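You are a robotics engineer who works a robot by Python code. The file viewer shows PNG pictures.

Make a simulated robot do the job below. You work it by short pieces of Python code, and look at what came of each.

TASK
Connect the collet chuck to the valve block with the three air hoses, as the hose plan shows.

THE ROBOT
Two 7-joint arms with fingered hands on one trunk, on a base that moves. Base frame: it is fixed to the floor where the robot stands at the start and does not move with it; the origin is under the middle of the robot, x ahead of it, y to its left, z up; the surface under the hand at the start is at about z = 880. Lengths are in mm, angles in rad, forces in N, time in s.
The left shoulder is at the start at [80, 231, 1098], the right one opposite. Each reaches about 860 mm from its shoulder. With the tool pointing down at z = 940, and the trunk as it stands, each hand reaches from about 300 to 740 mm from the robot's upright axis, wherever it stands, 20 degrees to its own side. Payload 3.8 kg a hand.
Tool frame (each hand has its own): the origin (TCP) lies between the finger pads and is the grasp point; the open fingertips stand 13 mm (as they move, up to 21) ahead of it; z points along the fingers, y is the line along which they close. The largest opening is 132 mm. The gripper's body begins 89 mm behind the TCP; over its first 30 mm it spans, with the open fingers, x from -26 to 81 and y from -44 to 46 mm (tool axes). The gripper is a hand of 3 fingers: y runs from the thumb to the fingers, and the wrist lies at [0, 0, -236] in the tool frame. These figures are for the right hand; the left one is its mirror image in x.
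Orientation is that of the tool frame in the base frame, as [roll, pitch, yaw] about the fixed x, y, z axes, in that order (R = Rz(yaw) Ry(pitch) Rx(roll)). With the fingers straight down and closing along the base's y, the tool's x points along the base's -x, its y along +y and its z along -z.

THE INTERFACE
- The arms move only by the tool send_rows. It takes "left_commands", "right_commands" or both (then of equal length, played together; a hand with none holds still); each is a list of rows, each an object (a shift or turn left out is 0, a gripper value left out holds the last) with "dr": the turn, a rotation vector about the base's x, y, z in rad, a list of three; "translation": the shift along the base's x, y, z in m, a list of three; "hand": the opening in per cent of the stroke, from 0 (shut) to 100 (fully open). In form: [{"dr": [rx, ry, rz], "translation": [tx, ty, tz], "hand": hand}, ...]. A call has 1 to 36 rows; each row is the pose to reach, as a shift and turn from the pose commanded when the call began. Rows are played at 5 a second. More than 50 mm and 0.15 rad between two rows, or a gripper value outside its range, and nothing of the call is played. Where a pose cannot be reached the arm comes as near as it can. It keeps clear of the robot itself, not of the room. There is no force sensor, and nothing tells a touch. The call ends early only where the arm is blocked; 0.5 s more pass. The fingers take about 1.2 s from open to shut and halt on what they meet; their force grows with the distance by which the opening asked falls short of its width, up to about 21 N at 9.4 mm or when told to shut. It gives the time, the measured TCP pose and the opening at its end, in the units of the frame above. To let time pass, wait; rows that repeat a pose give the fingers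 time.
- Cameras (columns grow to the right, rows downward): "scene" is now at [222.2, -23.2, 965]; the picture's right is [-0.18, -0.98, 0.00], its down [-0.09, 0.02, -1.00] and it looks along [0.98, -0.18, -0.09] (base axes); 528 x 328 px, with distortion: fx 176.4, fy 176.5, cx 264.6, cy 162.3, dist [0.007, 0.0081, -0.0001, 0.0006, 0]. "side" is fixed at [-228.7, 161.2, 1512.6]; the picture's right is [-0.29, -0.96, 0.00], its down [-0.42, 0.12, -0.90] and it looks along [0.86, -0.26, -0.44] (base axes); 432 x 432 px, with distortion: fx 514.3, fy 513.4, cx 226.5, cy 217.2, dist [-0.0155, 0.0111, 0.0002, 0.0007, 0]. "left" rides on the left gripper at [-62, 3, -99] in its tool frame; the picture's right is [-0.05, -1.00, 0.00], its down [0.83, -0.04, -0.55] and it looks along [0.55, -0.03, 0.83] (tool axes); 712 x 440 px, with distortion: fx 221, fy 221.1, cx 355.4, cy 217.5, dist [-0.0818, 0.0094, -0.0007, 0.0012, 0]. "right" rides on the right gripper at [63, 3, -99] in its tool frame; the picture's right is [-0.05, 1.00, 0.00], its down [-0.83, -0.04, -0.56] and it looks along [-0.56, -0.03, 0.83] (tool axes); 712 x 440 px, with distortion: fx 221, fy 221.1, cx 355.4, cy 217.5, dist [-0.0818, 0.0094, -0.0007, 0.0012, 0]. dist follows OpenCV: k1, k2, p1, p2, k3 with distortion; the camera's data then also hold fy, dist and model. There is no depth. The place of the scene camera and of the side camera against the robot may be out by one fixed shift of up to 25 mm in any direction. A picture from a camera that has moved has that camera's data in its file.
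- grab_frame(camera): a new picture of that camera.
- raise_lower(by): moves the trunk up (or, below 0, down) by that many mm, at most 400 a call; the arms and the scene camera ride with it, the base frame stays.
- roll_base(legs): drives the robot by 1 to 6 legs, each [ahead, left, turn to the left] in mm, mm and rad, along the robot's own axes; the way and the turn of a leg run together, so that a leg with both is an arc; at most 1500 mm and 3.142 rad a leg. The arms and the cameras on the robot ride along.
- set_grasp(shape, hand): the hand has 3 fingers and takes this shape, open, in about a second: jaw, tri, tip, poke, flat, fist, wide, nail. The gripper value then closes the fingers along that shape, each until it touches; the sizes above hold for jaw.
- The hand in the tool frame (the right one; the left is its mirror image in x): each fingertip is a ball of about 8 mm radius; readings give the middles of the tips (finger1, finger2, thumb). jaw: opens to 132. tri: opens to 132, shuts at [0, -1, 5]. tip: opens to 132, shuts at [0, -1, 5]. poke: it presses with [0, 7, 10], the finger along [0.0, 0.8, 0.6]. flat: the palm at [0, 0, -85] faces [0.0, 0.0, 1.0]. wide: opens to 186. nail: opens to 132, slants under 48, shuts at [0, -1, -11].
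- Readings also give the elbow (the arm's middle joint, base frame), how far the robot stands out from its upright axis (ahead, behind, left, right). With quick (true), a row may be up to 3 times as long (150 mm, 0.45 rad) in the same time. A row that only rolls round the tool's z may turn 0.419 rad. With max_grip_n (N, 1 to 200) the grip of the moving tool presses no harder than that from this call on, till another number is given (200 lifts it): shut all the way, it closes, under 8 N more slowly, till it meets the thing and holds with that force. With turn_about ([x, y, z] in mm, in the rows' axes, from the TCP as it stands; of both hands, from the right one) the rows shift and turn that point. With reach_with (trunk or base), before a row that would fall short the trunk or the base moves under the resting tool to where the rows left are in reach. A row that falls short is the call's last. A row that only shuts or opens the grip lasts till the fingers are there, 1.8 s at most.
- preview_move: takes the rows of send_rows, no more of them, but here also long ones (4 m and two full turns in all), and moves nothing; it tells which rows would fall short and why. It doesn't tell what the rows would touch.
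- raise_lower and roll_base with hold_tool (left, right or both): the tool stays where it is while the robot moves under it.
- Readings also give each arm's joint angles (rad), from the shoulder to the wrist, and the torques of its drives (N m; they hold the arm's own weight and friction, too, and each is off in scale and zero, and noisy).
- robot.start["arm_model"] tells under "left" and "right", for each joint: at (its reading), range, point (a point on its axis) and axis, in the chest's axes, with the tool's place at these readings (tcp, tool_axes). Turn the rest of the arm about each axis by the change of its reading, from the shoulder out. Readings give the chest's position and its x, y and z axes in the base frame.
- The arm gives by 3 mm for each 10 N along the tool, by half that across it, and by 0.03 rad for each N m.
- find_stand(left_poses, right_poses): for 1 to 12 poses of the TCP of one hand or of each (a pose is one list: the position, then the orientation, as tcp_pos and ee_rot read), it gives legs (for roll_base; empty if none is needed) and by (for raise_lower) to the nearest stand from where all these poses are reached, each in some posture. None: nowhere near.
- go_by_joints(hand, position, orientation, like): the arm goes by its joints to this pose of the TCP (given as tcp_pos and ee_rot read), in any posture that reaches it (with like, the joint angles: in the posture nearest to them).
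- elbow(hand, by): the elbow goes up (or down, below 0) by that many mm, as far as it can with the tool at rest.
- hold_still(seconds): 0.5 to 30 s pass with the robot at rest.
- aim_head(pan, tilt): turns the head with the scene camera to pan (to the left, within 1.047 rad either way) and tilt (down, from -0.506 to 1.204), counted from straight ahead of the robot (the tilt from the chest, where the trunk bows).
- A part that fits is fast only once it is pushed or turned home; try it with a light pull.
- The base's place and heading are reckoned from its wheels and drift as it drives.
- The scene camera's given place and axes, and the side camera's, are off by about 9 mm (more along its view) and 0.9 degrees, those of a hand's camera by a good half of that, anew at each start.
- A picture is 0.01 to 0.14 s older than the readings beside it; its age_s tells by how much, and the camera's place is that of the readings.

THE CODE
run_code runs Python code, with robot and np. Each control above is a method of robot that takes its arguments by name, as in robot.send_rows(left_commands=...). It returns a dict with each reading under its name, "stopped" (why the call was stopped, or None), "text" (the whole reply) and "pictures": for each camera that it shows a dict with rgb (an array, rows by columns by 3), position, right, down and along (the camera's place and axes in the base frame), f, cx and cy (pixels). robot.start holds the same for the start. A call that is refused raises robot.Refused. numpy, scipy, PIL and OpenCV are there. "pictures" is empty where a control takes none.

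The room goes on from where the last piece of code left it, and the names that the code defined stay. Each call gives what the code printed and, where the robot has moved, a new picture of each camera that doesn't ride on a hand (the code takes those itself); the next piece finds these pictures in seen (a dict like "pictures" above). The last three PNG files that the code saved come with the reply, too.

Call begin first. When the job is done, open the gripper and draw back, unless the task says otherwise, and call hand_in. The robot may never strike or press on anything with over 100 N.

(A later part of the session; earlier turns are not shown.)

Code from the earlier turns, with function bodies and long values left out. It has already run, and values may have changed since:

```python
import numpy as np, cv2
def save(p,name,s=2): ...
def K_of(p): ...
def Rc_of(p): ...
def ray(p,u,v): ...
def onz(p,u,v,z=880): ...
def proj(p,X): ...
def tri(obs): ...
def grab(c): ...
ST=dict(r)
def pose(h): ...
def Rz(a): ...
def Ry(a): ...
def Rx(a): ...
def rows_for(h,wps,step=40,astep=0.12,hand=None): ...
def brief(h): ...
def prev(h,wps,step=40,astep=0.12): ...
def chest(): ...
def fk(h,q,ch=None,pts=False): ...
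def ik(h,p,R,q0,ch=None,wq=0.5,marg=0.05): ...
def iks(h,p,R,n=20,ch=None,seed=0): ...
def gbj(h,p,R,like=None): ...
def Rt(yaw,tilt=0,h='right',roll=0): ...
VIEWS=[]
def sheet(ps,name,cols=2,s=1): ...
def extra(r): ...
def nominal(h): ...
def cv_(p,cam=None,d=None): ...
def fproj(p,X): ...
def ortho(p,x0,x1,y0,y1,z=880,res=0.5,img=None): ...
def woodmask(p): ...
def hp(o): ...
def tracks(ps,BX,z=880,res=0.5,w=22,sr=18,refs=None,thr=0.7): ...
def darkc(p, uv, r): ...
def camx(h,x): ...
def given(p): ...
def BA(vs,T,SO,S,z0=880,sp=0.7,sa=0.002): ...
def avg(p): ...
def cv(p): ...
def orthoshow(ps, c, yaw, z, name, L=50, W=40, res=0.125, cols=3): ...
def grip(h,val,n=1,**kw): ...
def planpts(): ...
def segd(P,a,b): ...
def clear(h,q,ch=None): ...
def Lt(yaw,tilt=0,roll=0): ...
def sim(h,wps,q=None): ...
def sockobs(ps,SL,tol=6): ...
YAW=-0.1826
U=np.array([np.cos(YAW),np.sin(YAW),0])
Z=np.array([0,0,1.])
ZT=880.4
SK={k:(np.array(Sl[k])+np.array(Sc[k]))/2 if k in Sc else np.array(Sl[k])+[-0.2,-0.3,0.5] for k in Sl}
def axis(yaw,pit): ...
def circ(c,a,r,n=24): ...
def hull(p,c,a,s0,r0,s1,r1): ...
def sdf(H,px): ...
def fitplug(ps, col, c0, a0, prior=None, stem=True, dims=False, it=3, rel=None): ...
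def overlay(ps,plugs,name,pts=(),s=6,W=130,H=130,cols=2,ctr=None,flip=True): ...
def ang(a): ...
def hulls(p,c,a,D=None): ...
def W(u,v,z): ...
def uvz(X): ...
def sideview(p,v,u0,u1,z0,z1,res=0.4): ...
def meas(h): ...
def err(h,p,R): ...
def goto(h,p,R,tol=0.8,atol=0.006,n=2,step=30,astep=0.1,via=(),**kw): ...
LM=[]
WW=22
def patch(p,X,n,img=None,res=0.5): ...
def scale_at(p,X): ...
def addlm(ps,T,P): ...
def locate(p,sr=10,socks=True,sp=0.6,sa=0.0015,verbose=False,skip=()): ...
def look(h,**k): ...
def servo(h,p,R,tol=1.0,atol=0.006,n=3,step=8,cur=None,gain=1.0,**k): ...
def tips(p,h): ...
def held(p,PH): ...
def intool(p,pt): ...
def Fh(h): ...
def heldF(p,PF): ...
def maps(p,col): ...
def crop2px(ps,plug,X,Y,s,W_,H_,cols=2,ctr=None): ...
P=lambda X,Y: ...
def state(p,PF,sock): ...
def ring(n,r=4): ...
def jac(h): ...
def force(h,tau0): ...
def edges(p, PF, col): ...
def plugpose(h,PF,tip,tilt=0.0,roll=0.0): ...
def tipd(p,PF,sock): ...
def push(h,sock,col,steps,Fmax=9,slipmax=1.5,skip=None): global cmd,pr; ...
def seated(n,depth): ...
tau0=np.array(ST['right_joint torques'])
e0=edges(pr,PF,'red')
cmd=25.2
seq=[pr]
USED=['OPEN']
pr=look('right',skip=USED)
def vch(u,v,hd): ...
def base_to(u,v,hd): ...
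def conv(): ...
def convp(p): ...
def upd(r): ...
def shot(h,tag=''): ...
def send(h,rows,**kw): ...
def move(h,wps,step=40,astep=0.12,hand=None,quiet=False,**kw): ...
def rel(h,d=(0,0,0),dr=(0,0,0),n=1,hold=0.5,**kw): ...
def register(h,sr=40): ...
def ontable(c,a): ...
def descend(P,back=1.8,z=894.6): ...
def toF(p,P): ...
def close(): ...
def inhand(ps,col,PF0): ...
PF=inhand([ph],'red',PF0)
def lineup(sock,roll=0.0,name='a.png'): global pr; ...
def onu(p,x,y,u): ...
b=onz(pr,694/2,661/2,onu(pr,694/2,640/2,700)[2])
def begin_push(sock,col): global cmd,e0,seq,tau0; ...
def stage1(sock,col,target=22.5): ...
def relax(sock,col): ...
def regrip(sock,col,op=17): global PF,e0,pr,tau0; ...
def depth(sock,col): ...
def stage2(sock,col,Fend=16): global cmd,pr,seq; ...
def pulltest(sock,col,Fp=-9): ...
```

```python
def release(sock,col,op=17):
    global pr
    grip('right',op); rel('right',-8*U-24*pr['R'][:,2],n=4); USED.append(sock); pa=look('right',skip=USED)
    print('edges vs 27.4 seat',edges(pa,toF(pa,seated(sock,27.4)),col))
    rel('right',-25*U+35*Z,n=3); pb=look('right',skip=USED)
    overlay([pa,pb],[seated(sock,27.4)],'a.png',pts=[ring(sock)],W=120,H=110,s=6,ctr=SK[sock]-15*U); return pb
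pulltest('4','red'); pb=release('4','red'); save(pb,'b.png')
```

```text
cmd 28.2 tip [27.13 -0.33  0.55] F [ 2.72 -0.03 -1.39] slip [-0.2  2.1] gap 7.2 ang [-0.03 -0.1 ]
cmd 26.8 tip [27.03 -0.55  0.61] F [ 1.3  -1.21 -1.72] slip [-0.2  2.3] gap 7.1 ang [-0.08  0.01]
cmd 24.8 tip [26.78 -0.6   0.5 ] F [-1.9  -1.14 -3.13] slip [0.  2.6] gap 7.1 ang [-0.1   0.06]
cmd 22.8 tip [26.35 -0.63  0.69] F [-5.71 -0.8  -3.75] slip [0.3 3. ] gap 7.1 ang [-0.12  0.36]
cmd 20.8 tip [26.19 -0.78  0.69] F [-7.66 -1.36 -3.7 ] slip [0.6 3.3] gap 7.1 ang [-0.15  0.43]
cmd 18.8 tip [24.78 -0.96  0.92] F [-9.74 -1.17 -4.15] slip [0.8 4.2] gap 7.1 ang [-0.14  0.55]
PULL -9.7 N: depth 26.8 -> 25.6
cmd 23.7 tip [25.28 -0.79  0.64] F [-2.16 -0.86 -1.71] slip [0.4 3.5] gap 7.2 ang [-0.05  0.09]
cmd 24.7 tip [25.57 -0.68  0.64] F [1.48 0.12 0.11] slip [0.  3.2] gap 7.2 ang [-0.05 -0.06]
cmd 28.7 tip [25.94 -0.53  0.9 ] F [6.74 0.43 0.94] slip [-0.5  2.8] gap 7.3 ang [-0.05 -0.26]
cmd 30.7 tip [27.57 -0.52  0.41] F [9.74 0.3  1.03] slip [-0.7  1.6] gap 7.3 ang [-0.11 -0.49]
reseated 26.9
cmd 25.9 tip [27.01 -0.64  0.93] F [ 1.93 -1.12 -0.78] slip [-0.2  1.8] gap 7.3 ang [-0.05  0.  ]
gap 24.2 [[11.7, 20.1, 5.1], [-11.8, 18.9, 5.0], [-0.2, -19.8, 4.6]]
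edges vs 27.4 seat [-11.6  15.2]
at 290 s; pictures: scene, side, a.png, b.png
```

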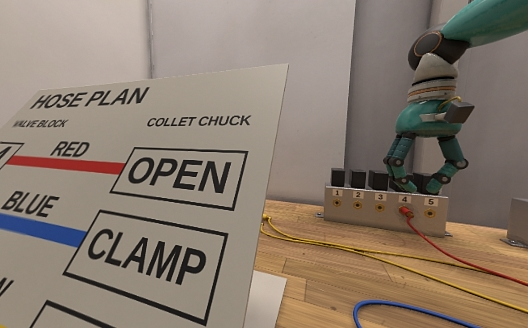

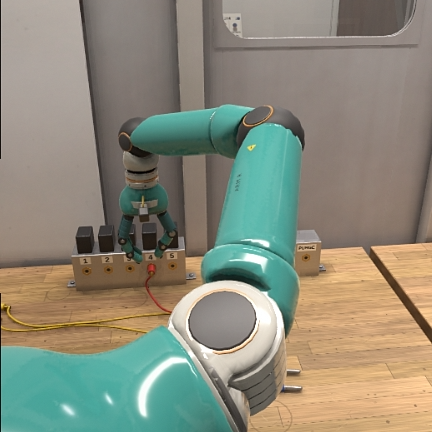

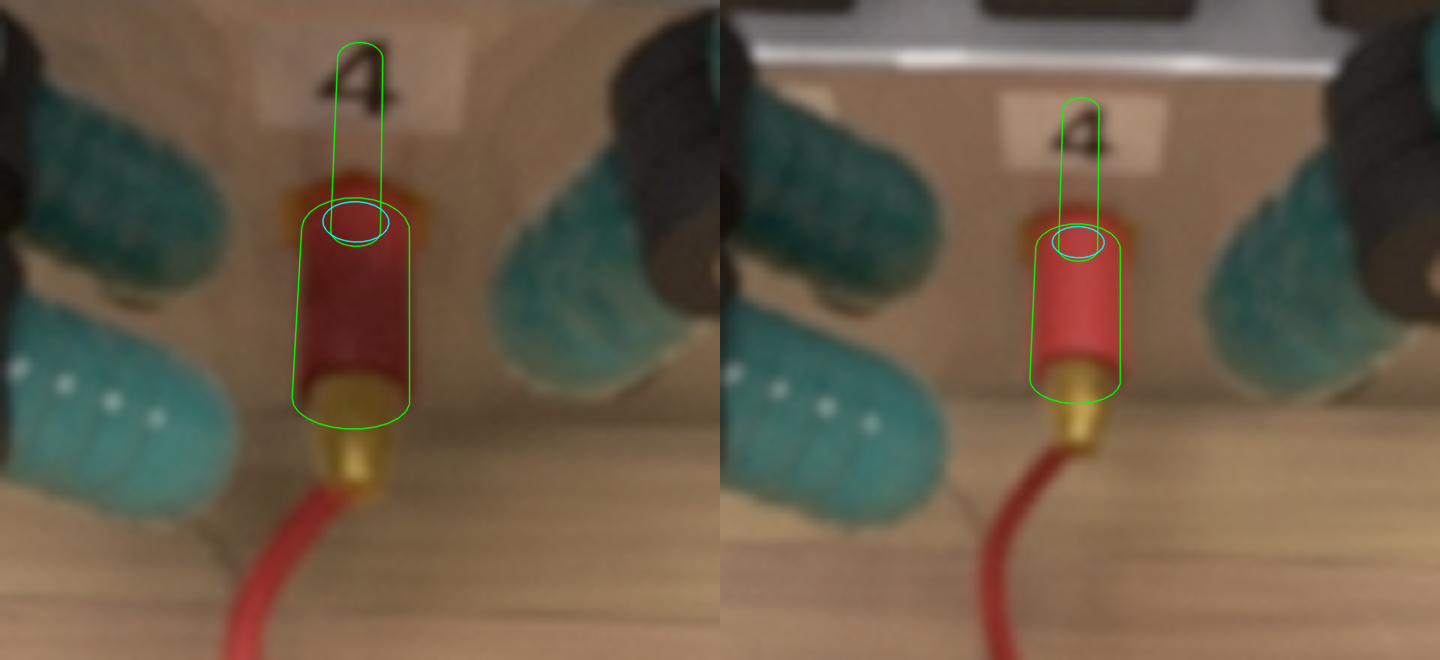

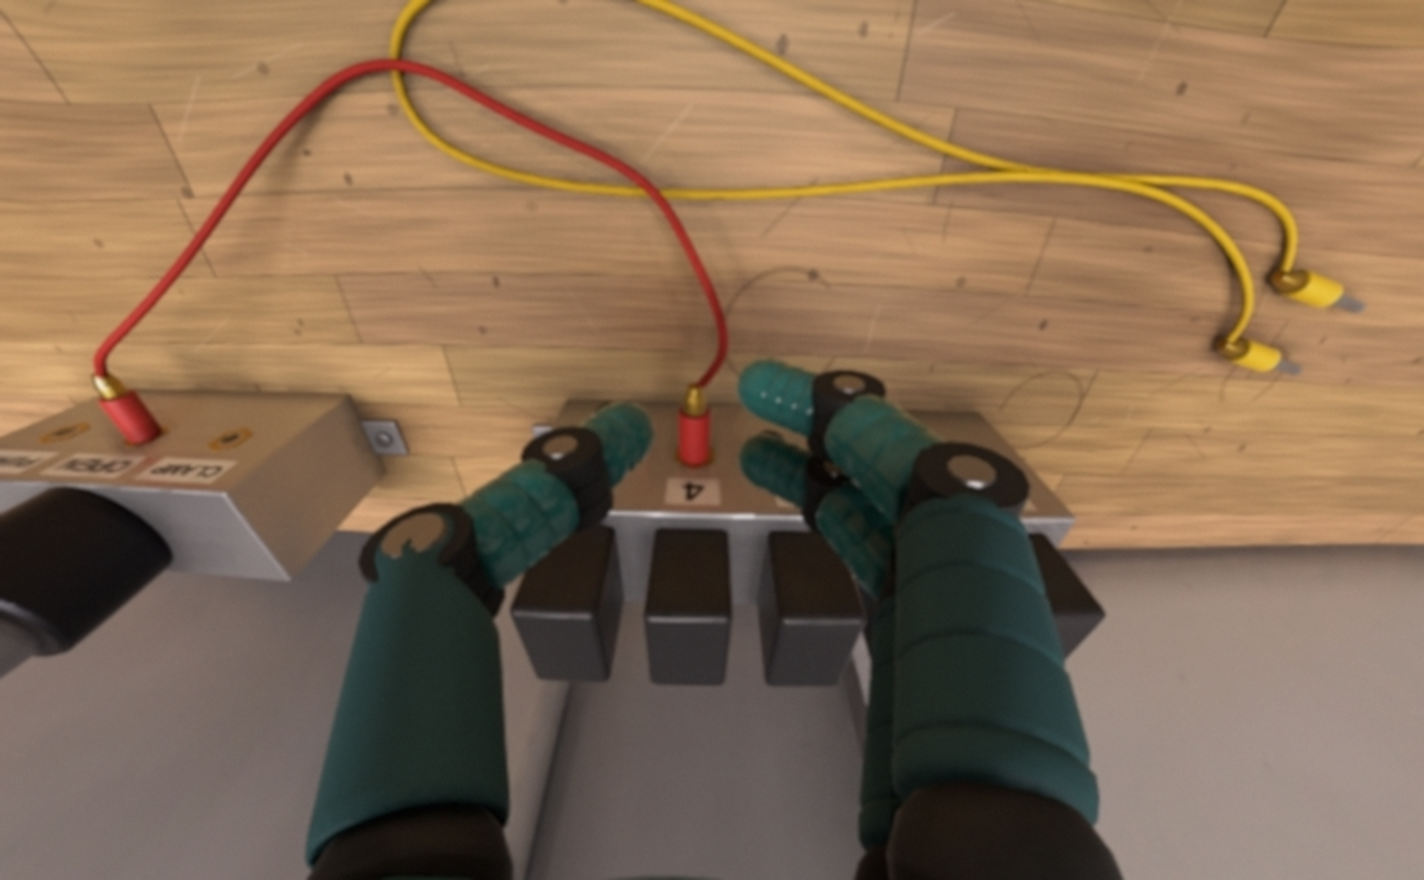

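```python
w=[(W(580,170,1000),Rt(YAW)),(W(580,170,1000),Rt(YAW-1.6)),(W(580,170,1000),Rt(YAW-3.1)),(W(628,172,965),Rt(YAW-3.1))]
sim('right',w)
move('right',w,step=20,astep=0.14); upd(robot.hold_still(seconds=0.5))
pt=look('right',skip=USED,verbose=True); print(uvz(pt['position']))
orthoshow([pt],W(685,195,0),YAW,930.2,'a.png',L=30,W=50,res=0.07,cols=1); save(pt,'b.png')
```

```text
[ 601.23   61.85 1000.  ] q [ 2.16  1.27 -1.95  1.65  1.99 -1.29 -0.59] err 0.0 clear [356. 239. 192.] elbow [ 379. -126. 1307.]
[ 601.23   61.85 1000.  ] q [ 2.29  1.23 -2.15  1.65  2.09 -1.2   0.96] err 0.0 clear [356. 239. 192.] elbow [ 376. -111. 1331.]
[ 601.23   61.85 1000.  ] q [ 2.43  1.14 -2.4   1.64  2.24 -1.08  2.37] err 0.0 clear [356. 239. 192.] elbow [ 372.  -86. 1360.]
[648.79  55.1  965.  ] q [ 2.27  1.05 -2.35  1.42  2.28 -1.07  2.25] err 0.0 clear [335. 259. 221.] elbow [ 405.  -65. 1326.]
right t 296.4 pos [650.38, 54.85, 962.1] rot [-3.14, 0.001, -0.1395] gap 23.9 
  q [2.145, 1.108, -2.147, 1.412, 2.136, -1.159, 2.321] elbow [409.6, -82.8, 1304.4] chest [65.5, 277.7, 1162.9]
  locate right 94 ['5', '3', '1'] [-0.35  0.3  -0.31] [ 0.7 -0.8 -0. ] rms px 0.28
[ 693.84  167.12 1059.05]
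at 297 s; pictures: scene, side, a.png, b.png
```

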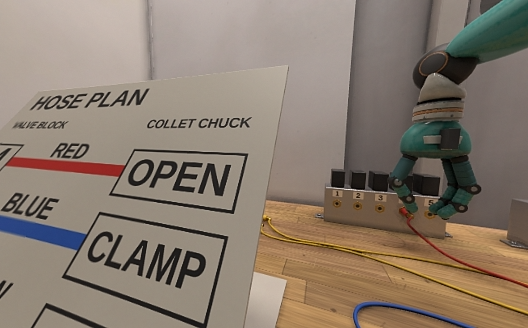

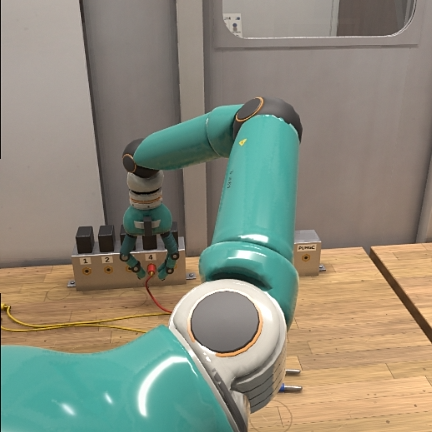

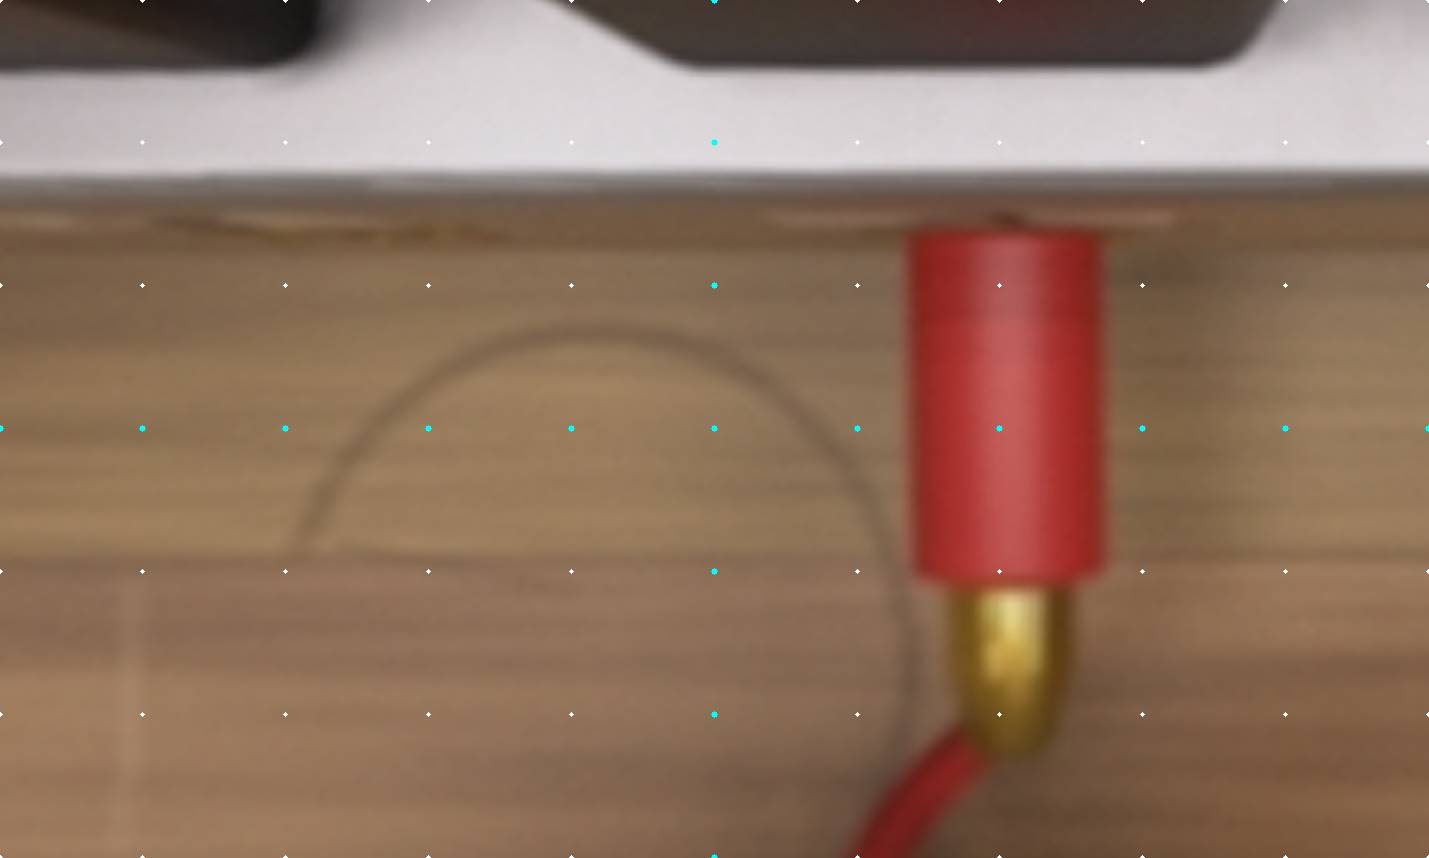

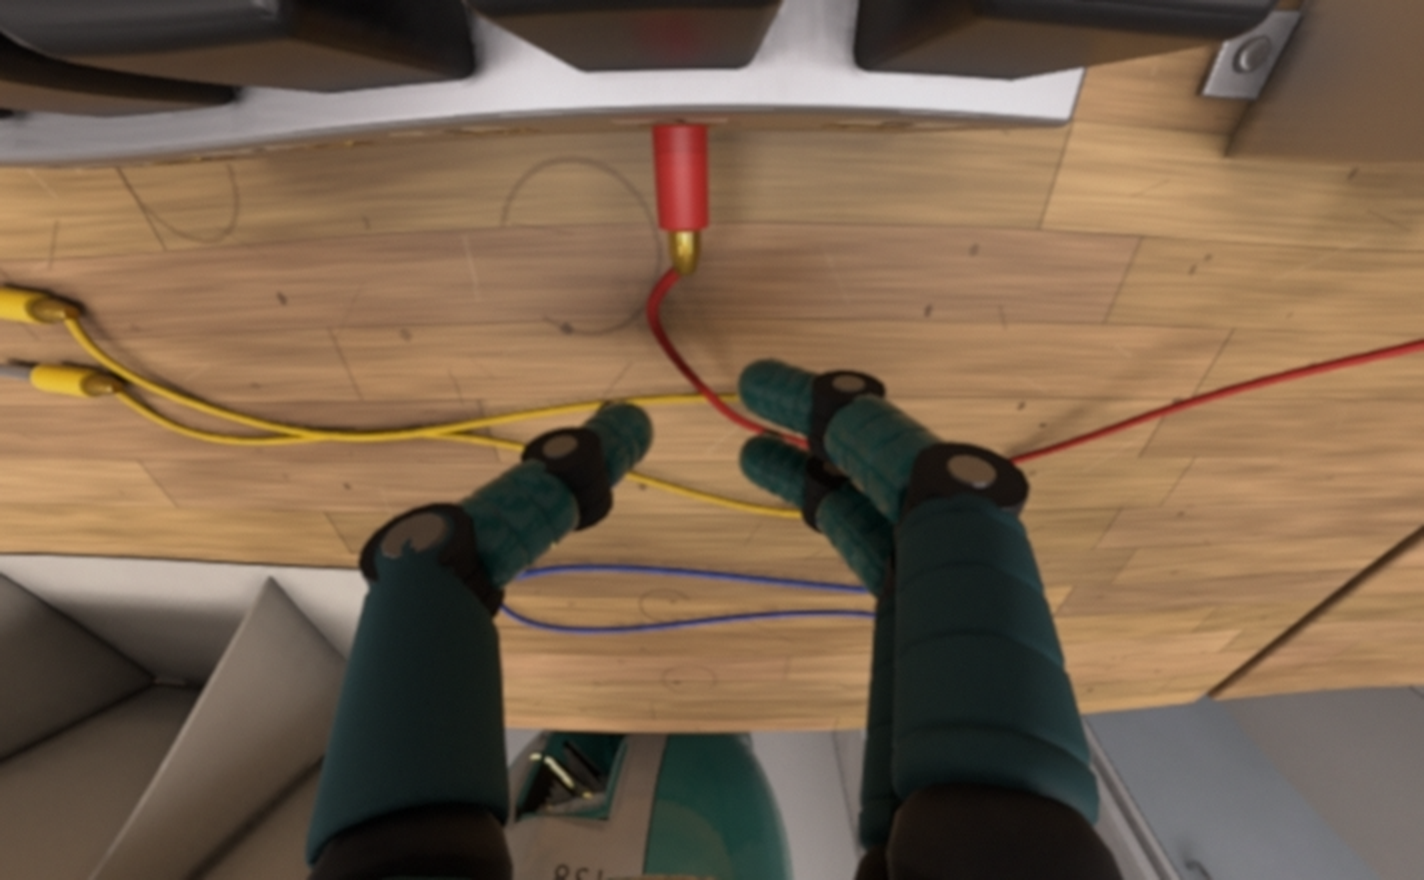

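```python
move('right',[(W(570,160,1010),Rt(YAW-3.1)),(W(550,140,1020),Rt(YAW-1.6)),(W(500,80,1030),Rt(YAW+0.2))],step=25,astep=0.14)
base_to(40,315,0.55)
upd(robot.hold_still(seconds=1.0)); grip('right',100); register('right'); print(clear('right',ST['right_joint angles']),clear('left',ST['left_joint angles'])); save(VIEWS[-1],'a.png')
```

```text
right t 302.9 pos [505.36, -15.69, 1032.2] rot [3.138, 0.0, -3.1245] gap 23.9 
  q [2.185, 1.684, -1.843, 2.018, 1.906, -1.447, -0.759] elbow [285.5, -215.6, 1291.5] chest [65.3, 277.6, 1162.4]
[[40.405211778368276, 24.470775923683604, 0.0], [0.0, 0.0, 0.22689600145612232]] base uv [ 42.35 314.66   0.  ] rel heading 0.5311039985438777
right t 304.9 pos [593.75, 114.91, 1032.0] rot [-3.14, 0.002, -2.9145] gap 23.9 
  q [2.187, 1.681, -1.843, 2.019, 1.904, -1.449, -0.75] elbow [419.4, -128.2, 1296.6] chest [103.5, 306.5, 1160.9]
left t 304.9 pos [448.77, 565.17, 1334.0] rot [-3.14, -0.9, 0.3455] gap 132.0 
  q [2.653, 1.258, -1.375, 2.089, 1.653, -1.593, -0.169] elbow [137.3, 757.2, 1411.2] chest [103.5, 306.5, 1160.9]
gap 131.8 [[11.8, 74.2, 4.3], [-12.0, 73.8, 4.8], [1.0, -75.7, 3.4]]
  locate right 75 [] [0.42 3.62 0.54] [-1.2  3.5  6.4] rms px 0.21
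  locate right 77 ['CLAMP', '3', '2', '1'] [-0.14 -0.04  0.21] [ 0.6 -0.4  0.3] rms px 0.23
  rot [-0.59  3.16  6.72] shift at hand [0.27 3.58 0.75]
{'t': array([1.09, 2.46, 0.  ]), 'a': np.float64(0.0022250545146202446)}
[265. 201. 139.] [362. 353. 110.]
at 307 s; pictures: scene, side, a.png
```

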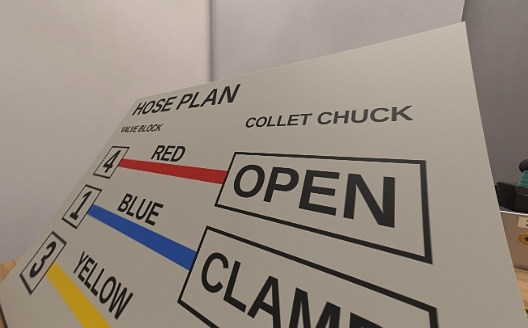

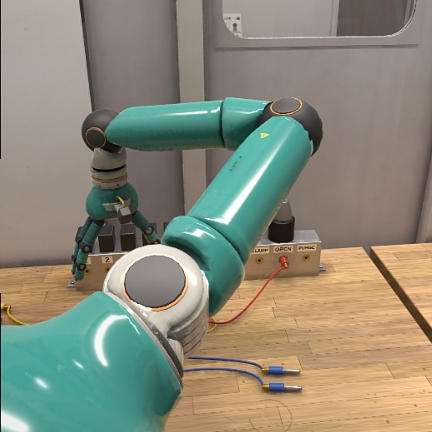

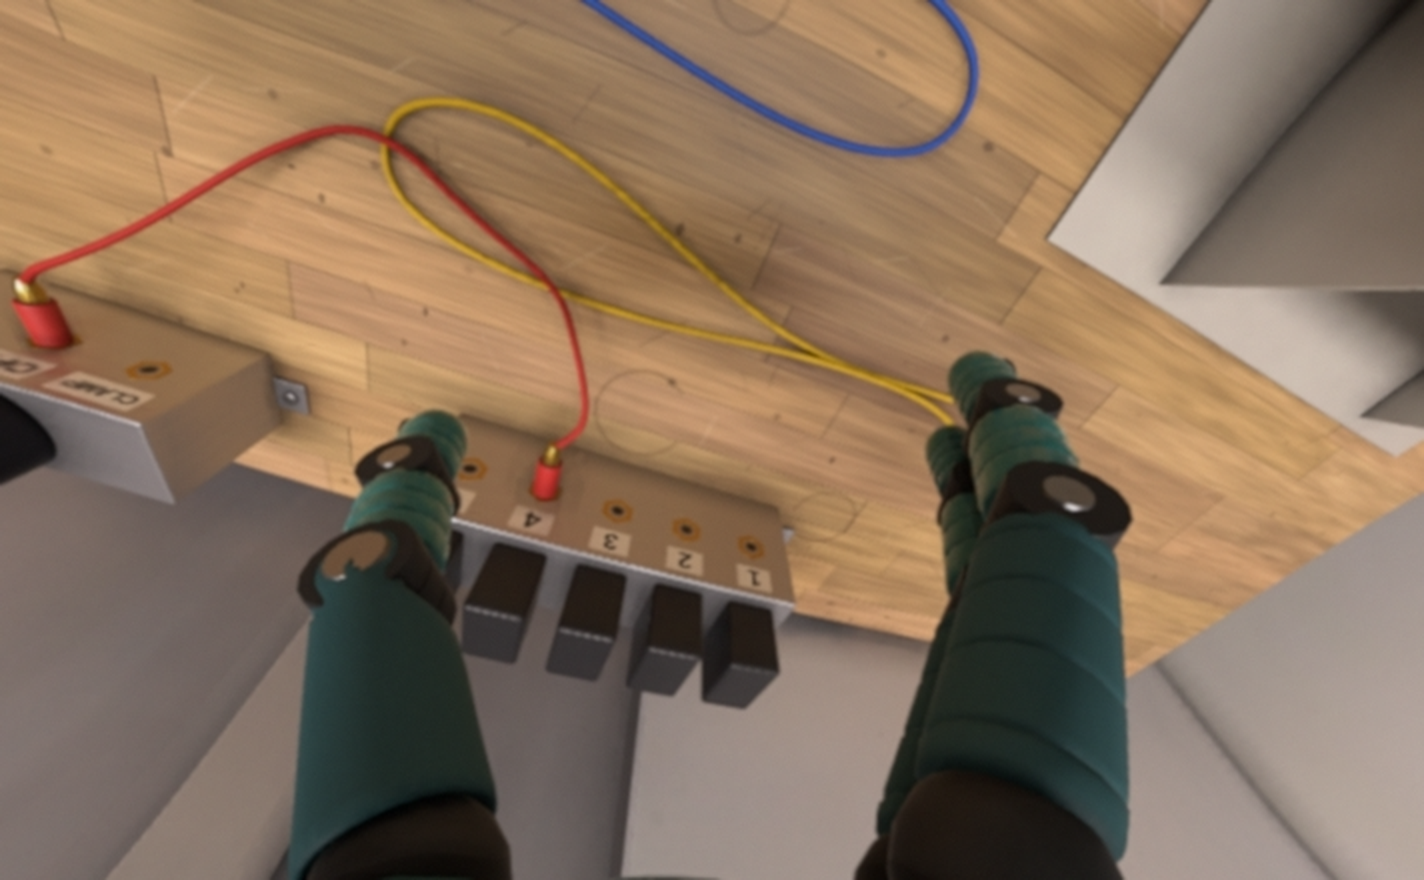

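```python
pp=cv(VIEWS[-1]); print('board foot',uvz(onz(pp,524,120,881)))
for n,(b_,t_) in {'A':((1258,355),(1298,369)),'B':((1317,290),(1362,306))}.items():
    g=onz(pb,b_[0]/2,b_[1]/2,887.2); t=onz(pb,t_[0]/2,t_[1]/2,887.2); print(n,uvz(g),uvz(t),np.degrees(ang((t-g)/np.linalg.norm(t-g))))
grip('right',30)
YV=[]
w=[(W(590,310,990),Rt(YAW+0.8)),(W(610,410,965),Rt(YAW+1.2)),(W(625,480,945),Rt(YAW+0.5)),(W(630,490,935),Rt(YAW+1.25))]
sim('right',w); r=prev('right',w)
```

```text
board foot [471.03 388.8  881.  ]
A [650.95 491.66 887.2 ] [657.59 527.23 887.2 ] [68.97  0.  ]
B [612.96 499.56 887.2 ] [618.99 535.7  887.2 ] [70.07  0.  ]
gap 38.5 [[11.8, 26.8, 5.0], [-11.5, 26.7, 4.9], [0.2, -28.9, 4.1]]
[636.48 197.71 990.  ] q [ 2.06  1.39 -1.81  1.84  1.89 -1.32 -1.06] err 0.0 clear [258. 154. 106.] elbow [ 487.  -53. 1291.]
[674.31 292.42 965.  ] q [ 1.98  1.07 -1.75  1.54  1.9  -1.31 -1.44] err 0.0 clear [211. 136. 106.] elbow [ 530.   39. 1269.]
[701.77 358.53 945.  ] q [ 1.97  0.82 -1.8   1.23  1.98 -1.29 -0.81] err 0.0 clear [155. 118. 112.] elbow [ 541.  117. 1253.]
[708.5  367.45 935.  ] q [ 1.91  0.78 -1.73  1.17  1.93 -1.32 -1.57] err 0.0 clear [143. 113. 125.] elbow [ 544.  126. 1235.]
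21 every row is in reach
right fingertips at the last pose, as now bent (base frame): [[678.0, 366.0, 931.0], [690.0, 387.0, 931.0], [733.0, 349.0, 932.0]]
at 310 s; pictures: scene, side
```

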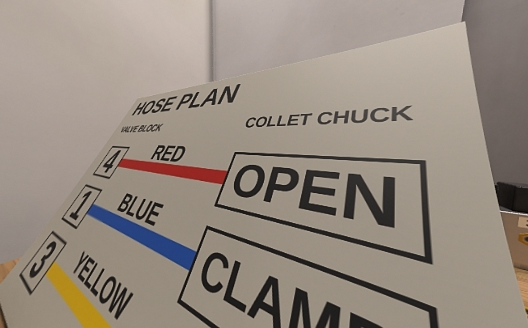

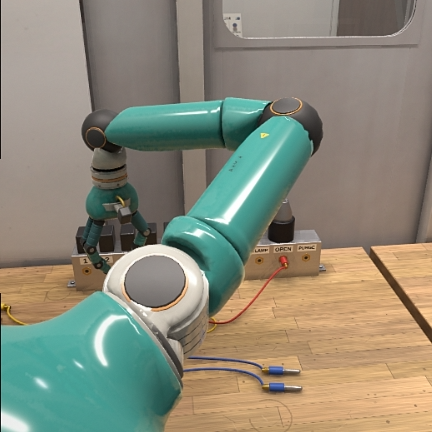

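```python
for c in w:
    move('right',[c],step=30,quiet=True); upd(robot.hold_still(seconds=0.5)); YV.append(look('right',skip=USED,verbose=True)); cl=clear('right',ST['right_joint angles']); print(cl)
    if cl.min()<60: break
sheet(YV,'b.png')
def extend(ps,BX,refs=None):
    T=tracks(ps,BX,z=ZT,sr=10,refs=refs); P=[]; TT=[]
    for t in T:
        X=np.mean([onz(ps[j],*uv,ZT) for j,uv in t],0)
        if LM and min(np.linalg.norm(X-l[0]) for l in LM)<8: continue
        e=max(np.linalg.norm(fproj(ps[j],X)[0]-uv) for j,uv in t)
        if e<1.5: P.append(X); TT.append(t)
    n=len(LM); addlm(ps,TT,P); print('tracks',len(T),'added',len(LM)-n)
extend(YV,(540,860,160,520),refs=[3,2,1,0])
YV=[locate(p,skip=USED,verbose=True) for p in YV]
YA=fitplug(YV[1:],'yellow',W(651,492,887.2),axis(np.radians(69),0),prior=ontable,it=4); YB=fitplug(YV[1:],'yellow',W(613,500,887.2),axis(np.radians(69),0),prior=ontable,it=4)
for P in(YA,YB): print(uvz(P[0]),np.degrees(ang(P[1])))
overlay(YV[1:],[YA,YB],'a.png',W=130,H=130,s=4,cols=3,ctr=W(635,500,887))
```

```text
locate right 19 ['5', '3', '2'] [0.47 0.27 0.07] [-0.9 -0.3  0.9] rms px 0.18
[258. 155. 108.]
  locate right 3 ['1'] [ 1.07  0.67 -0.23] [ 0.  -0.4  1.2] rms px 0.33
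[210. 136. 107.]
  locate right 8 ['1'] [-0.45  0.13 -0.05] [-0.1  0.6 -0.4] rms px 0.25
[152. 117. 125.]
  locate right 0 [] [0. 0. 0.] [0. 0. 0.] rms px -1.00
[144. 114. 128.]
tracks 17 added 6
  locate right 24 ['5', '3', '2'] [-0.06  0.12 -0.09] [-1.  -0.   0.4] rms px 0.22
  locate right 9 ['1'] [ 0.1  -0.04 -0.12] [-0.1 -0.2 -0.3] rms px 0.27
  locate right 14 ['1'] [-0.16  0.05  0.07] [0.1 0.5 0.3] rms px 0.28
  locate right 0 [] [0. 0. 0.] [0. 0. 0.] rms px -1.00
[649.17 484.65 887.44] [68.1   0.81]
[611.25 491.83 887.55] [69.24  0.65]
at 318 s; pictures: scene, side, b.png, a.png
```

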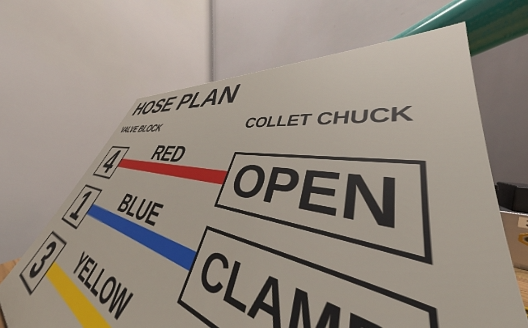

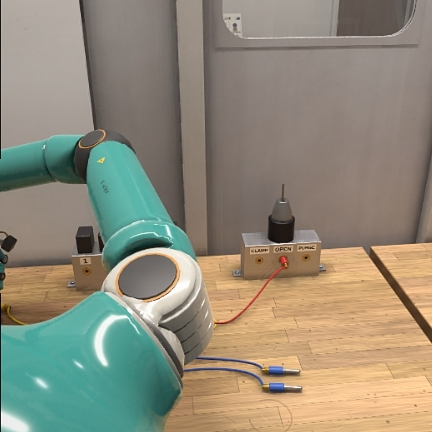

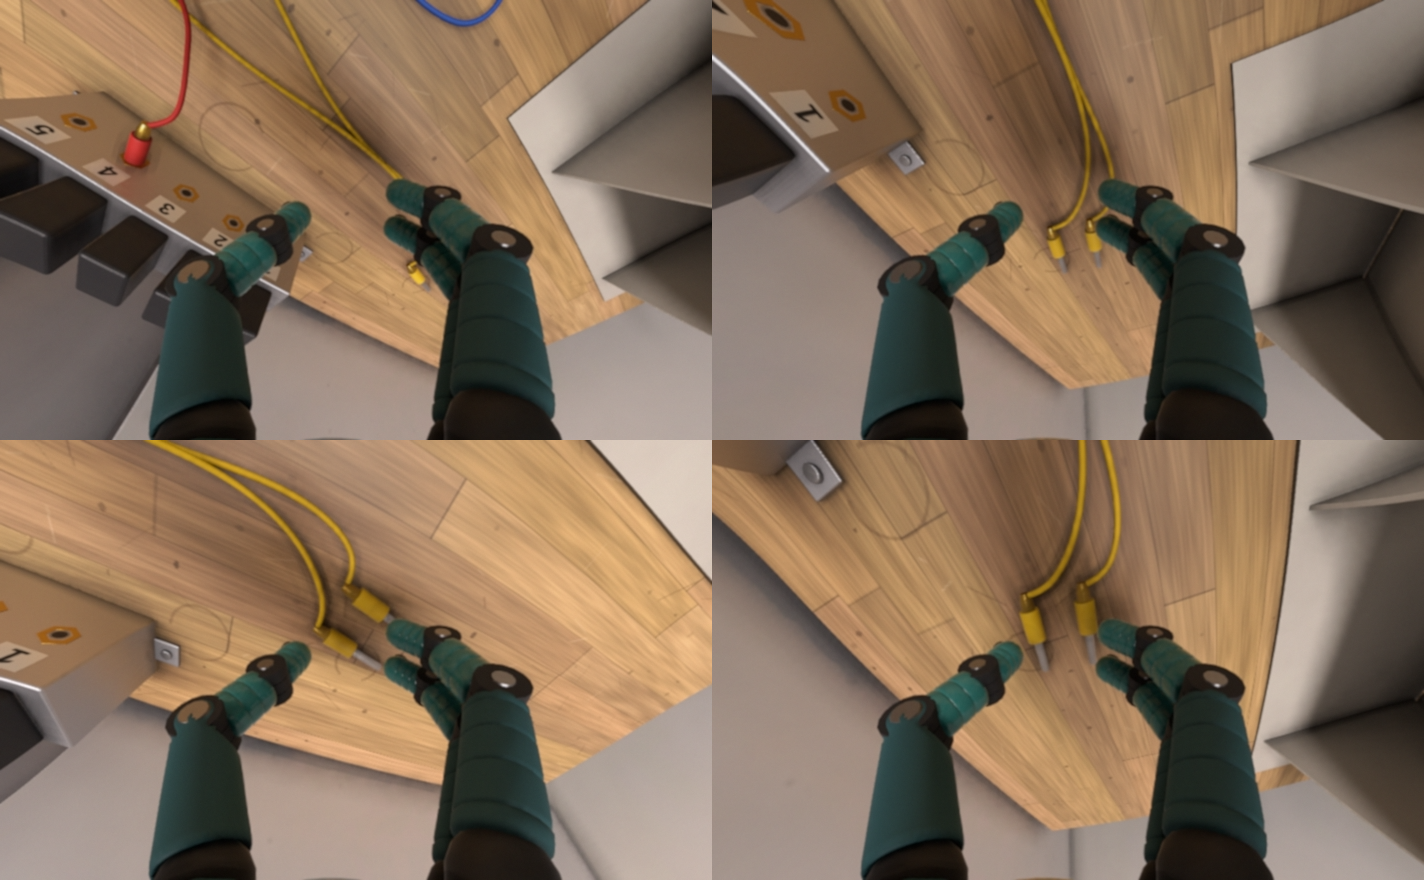

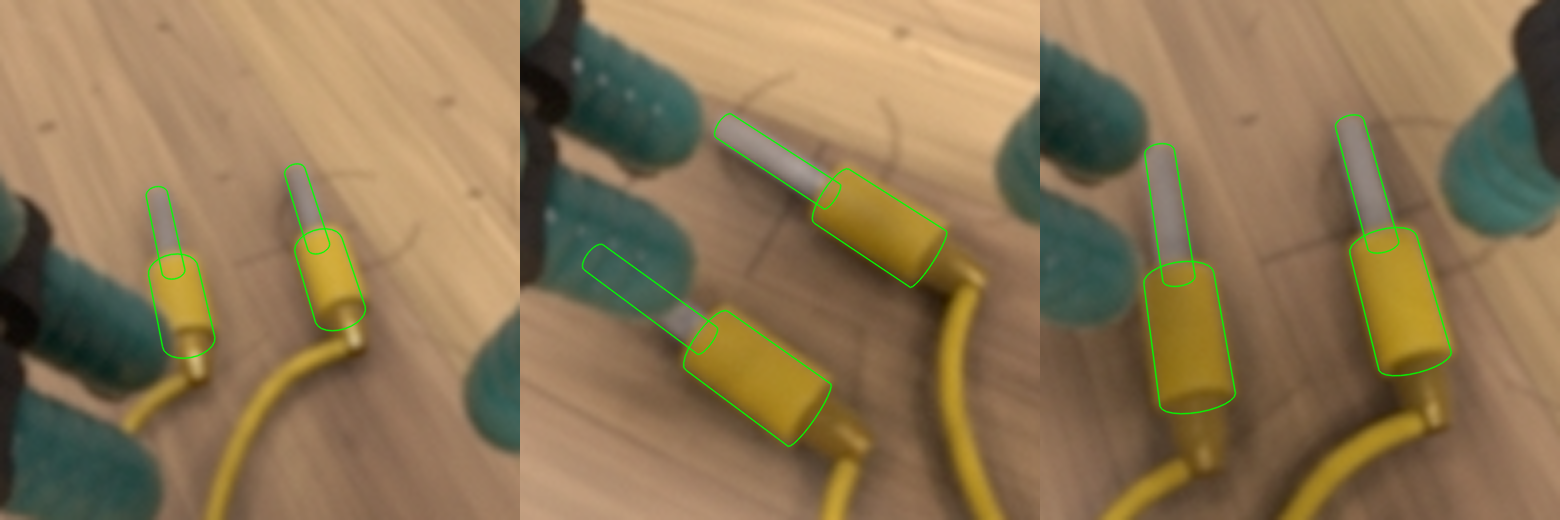

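```python
def addsingle(p,BX,n=40):
    H=hp(ortho(p,*BX,z=ZT)); m=(cv2.erode(ortho(p,*BX,z=ZT,img=woodmask(p)),np.ones((55,55),np.uint8))>200).astype(np.uint8)
    cs=cv2.goodFeaturesToTrack(H,n,0.05,20,mask=m,blockSize=9); k=0
    for x,y in (cs[:,0] if cs is not None else []):
        X=np.array([BX[1]-y*.5,BX[3]-x*.5,ZT])
        if scale_at(p,X)<0.6 or min(np.linalg.norm(X-l[0]) for l in LM)<8: continue
        LM.append((X,hp(patch(p,X,WW+14))[14:-14,14:-14].copy())); k+=1
    print('added',k)
addsingle(YV[2],(560,860,200,520)); YV[3]=locate(YV[3],skip=USED,verbose=True); addsingle(YV[3],(560,860,200,520))
YA=fitplug(YV[1:],'yellow',*YA,prior=ontable); YB=fitplug(YV[1:],'yellow',*YB,prior=ontable)
for P in(YA,YB): print(uvz(P[0]),np.degrees(ang(P[1])))
grip('right',19)
gy=ang(YA[1])[0]; move('right',[(YA[0]+[0,0,35],Rt(gy))],step=15,quiet=True); upd(robot.hold_still(seconds=0.5))
v=look('right',skip=USED,verbose=True); YA=fitplug(YV[1:]+[v],'yellow',*YA,prior=ontable); print(uvz(YA[0]),np.degrees(ang(YA[1])))
pg=descend(YA); PF0=toF(pg,YA); print(PF0[0],np.degrees(ang(PF0[1])))
overlay([pg],[YA],'a.png',pts=tips(pg,'right'),W=140,H=120,s=6)
```

```text
added 10
  locate right 7 [] [1.07 0.12 0.12] [-0.2 -0.7  0.3] rms px 0.15
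added 20
[649.81 484.97 887.19] [68.02  0.55]
[611.79 492.14 887.29] [68.91  0.66]
gap 25.3 [[12.2, 21.0, 5.2], [-11.3, 19.9, 5.7], [0.1, -21.6, 4.0]]
  locate right 26 [] [ 0.53 -0.24  0.26] [-0.4 -0.1  0.1] rms px 0.11
[649.93 484.94 887.22] [68.2   0.37]
right at uvz [649.2  483.03 907.64] err [0.4  0.07 0.96] [-1. -4. -2.] (26, []) t 322.6
right at uvz [649.58 483.72 897.13] err [-0.1  -0.53 -0.03] [-0. -5. -2.] (25, []) t 326.0
right at uvz [650.12 482.81 895.13] err [-0.47  0.46 -0.53] [-0. -4. -2.] (25, []) t 326.9
[ 2.07  0.57 -7.91] [-0.11  0.45]
at 327 s; pictures: scene, side, a.png
```

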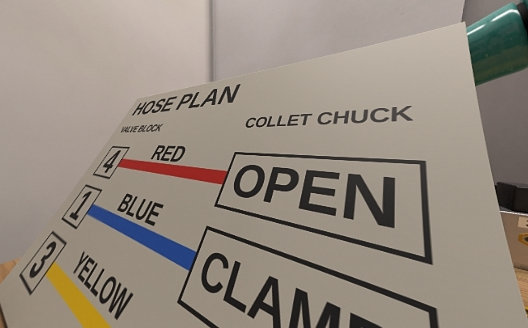

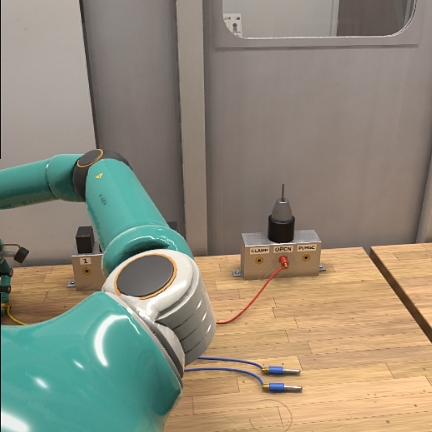

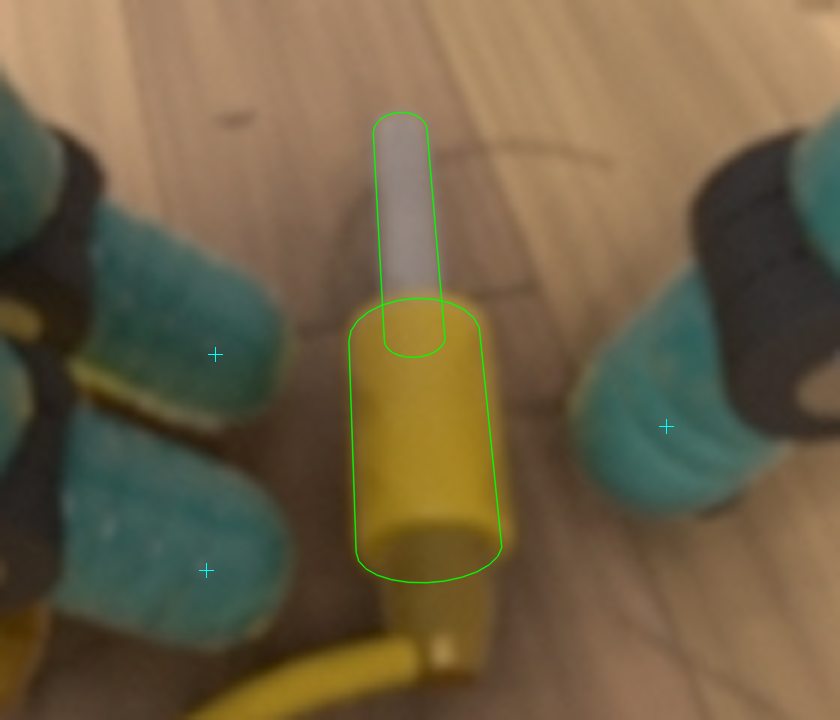

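```python
rel('right',(0,0,-0.8)); pg=look('right',skip=USED); PF0=toF(pg,YA); print(PF0[0],np.degrees(ang(PF0[1])))
close(); pg2=look('right',skip=USED); PF0=toF(pg2,YA); print(PF0[0],np.degrees(ang(PF0[1])))
rel('right',(0,0,48),n=6); ph=look('right',skip=USED)
PF=inhand([ph],'yellow',PF0)
overlay([intool(pg,pg),intool(ph,ph)],[PF],'a.png',W=110,H=120,s=7)
def profile(p,PF):
    q=intool(p,p); s=np.arange(-25,25,1.0); c,a=PF; up=q['position']-c; up-=a*(up@a); up/=np.linalg.norm(up)
    uv=fproj(q,c+s[:,None]*a+6.5*up).astype(np.float32); return np.c_[s,cv2.remap(p['rgb'],uv[:,:1],uv[:,1:],cv2.INTER_LINEAR)[:,0]]
print(profile(ph,PF)[5:42].astype(int).tolist())
```

```text
[ 2.08  0.67 -7.55] [-0.1   0.44]
gap 10.5 [[12.1, 15.0, 4.4], [-12.2, 13.4, 5.6], [0.0, -15.2, 5.0]]
gap 9.0 [[12.0, 12.0, 5.1], [-12.1, 11.9, 4.8], [-0.4, -12.0, 3.2]]
[ 2.2   0.55 -7.41] [-0.13  0.44]
in hand [ 2.26 -0.12 -6.91] [-2.87 -0.14] tip [42.71 -2.15 -7.01]
[[-20, 89, 66, 22], [-19, 87, 64, 21], [-18, 83, 61, 20], [-17, 81, 60, 21], [-16, 80, 59, 20], [-15, 79, 58, 19], [-14, 81, 60, 14], [-13, 101, 75, 14], [-12, 133, 102, 26], [-11, 141, 108, 26], [-10, 139, 106, 22], [-9, 138, 105, 22], [-8, 135, 102, 19], [-7, 135, 101, 18], [-6, 137, 104, 21], [-5, 135, 103, 20], [-4, 135, 102, 21], [-3, 136, 102, 22], [-2, 139, 105, 25], [-1, 140, 106, 26], [0, 139, 105, 25], [1, 138, 105, 27], [2, 139, 105, 28], [3, 143, 108, 30], [4, 143, 109, 31], [5, 144, 111, 31], [6, 145, 110, 32], [7, 145, 110, 31], [8, 144, 110, 31], [9, 145, 111, 31], [10, 145, 111, 36], [11, 140, 110, 51], [12, 129, 107, 73], [13, 119, 104, 90], [14, 119, 107, 99], [15, 120, 109, 102], [16, 121, 109, 103]]
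at 332 s; pictures: scene, side, a.png
```

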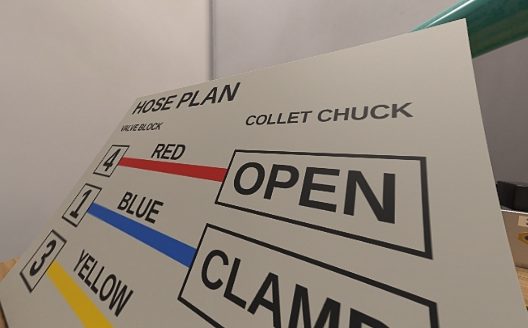

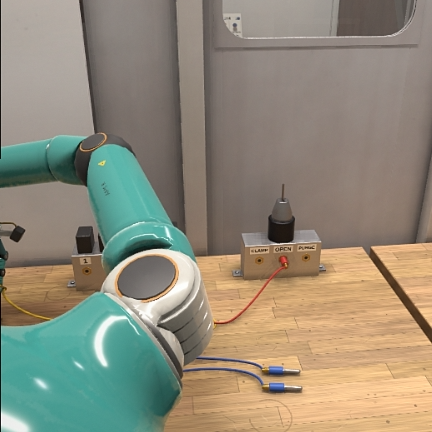

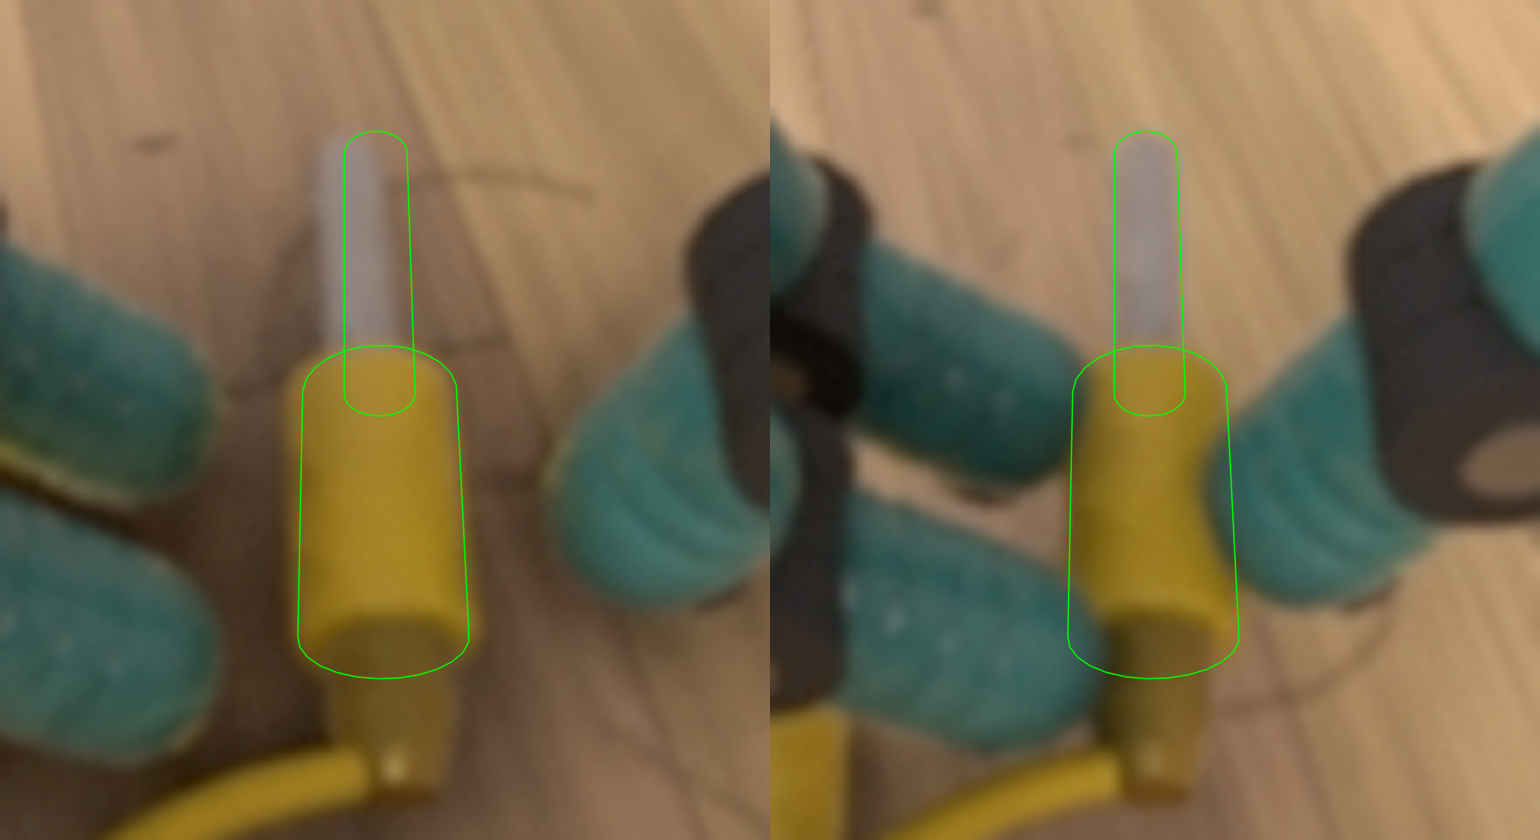

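```python
_edges=edges
def edges(p,PF,col):
    e=_edges(p,PF,col)
    if col!='yellow': return e if e is not None else np.array([np.nan,np.nan])
    q=intool(p,p); s=np.arange(-18,-7,0.1); c,a=PF; up=q['position']-c; up-=a*(up@a); up/=np.linalg.norm(up)
    uv=fproj(q,c+s[:,None]*a+6.5*up).astype(np.float32); g=cv2.GaussianBlur(p['rgb'][...,0].astype(np.float32),(0,0),0.7)
    y=np.log(cv2.remap(g,uv[:,:1],uv[:,1:],cv2.INTER_CUBIC)[:,0]+5); d=y[10:]-y[:-10]
    return np.array([s[np.argmax(d)+5],e[1] if e is not None else np.nan])
RO=-0.14
tp,TR=plugpose('right',PF,SK['3']-35*U,roll=RO)
w=[(W(610,420,955),Rt(YAW+0.8)),(W(580,310,955),Rt(YAW+0.1)),(W(590,235,950),TR),(tp,TR)]; sim('right',w)
move('right',w,step=20,astep=0.08); upd(robot.hold_still(seconds=0.5))
ph2=look('right',skip=USED,verbose=True); print(edges(ph,PF,'yellow'),edges(ph2,PF,'yellow'))
save(ph2,'b.png'); overlay([intool(ph2,ph2)],[PF],'a.png',W=110,H=120,s=7)
```

```text
[676.13 302.25 955.  ] q [ 2.    1.03 -1.81  1.51  1.93 -1.27 -1.05] err 0.0 clear [176. 131. 106.] elbow [ 532.   53. 1271.]
[626.65 199.53 955.  ] q [ 2.08  1.37 -1.93  1.89  1.86 -1.21 -0.32] err 0.0 clear [224. 131.  93.] elbow [ 489.  -47. 1290.]
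[622.86 123.96 950.  ] q [ 2.09  1.47 -1.99  1.91  1.8  -1.32 -0.35] err 0.0 clear [262. 165. 130.] elbow [ 471.  -76. 1288.]
[650.94 104.6  937.1 ] q [ 2.04  1.46 -2.    1.8   1.8  -1.29 -0.45] err 0.0 clear [261. 197. 162.] elbow [ 476.  -75. 1280.]
right t 337.0 pos [652.16, 104.01, 937.6] rot [-3.002, -0.004, 3.0072] gap 9.1 
  q [2.03, 1.459, -1.993, 1.796, 1.796, -1.295, -0.45] elbow [474.1, -75.0, 1282.0] chest [102.9, 307.7, 1161.4]
  locate right 84 ['CLAMP', 'PURGE', '3'] [ 0.04 -0.12  0.  ] [-1.6  1.6 -0.8] rms px 0.25
[-12.8  10.9] [-12.8  11.2]
at 338 s; pictures: scene, side, b.png, a.png
```

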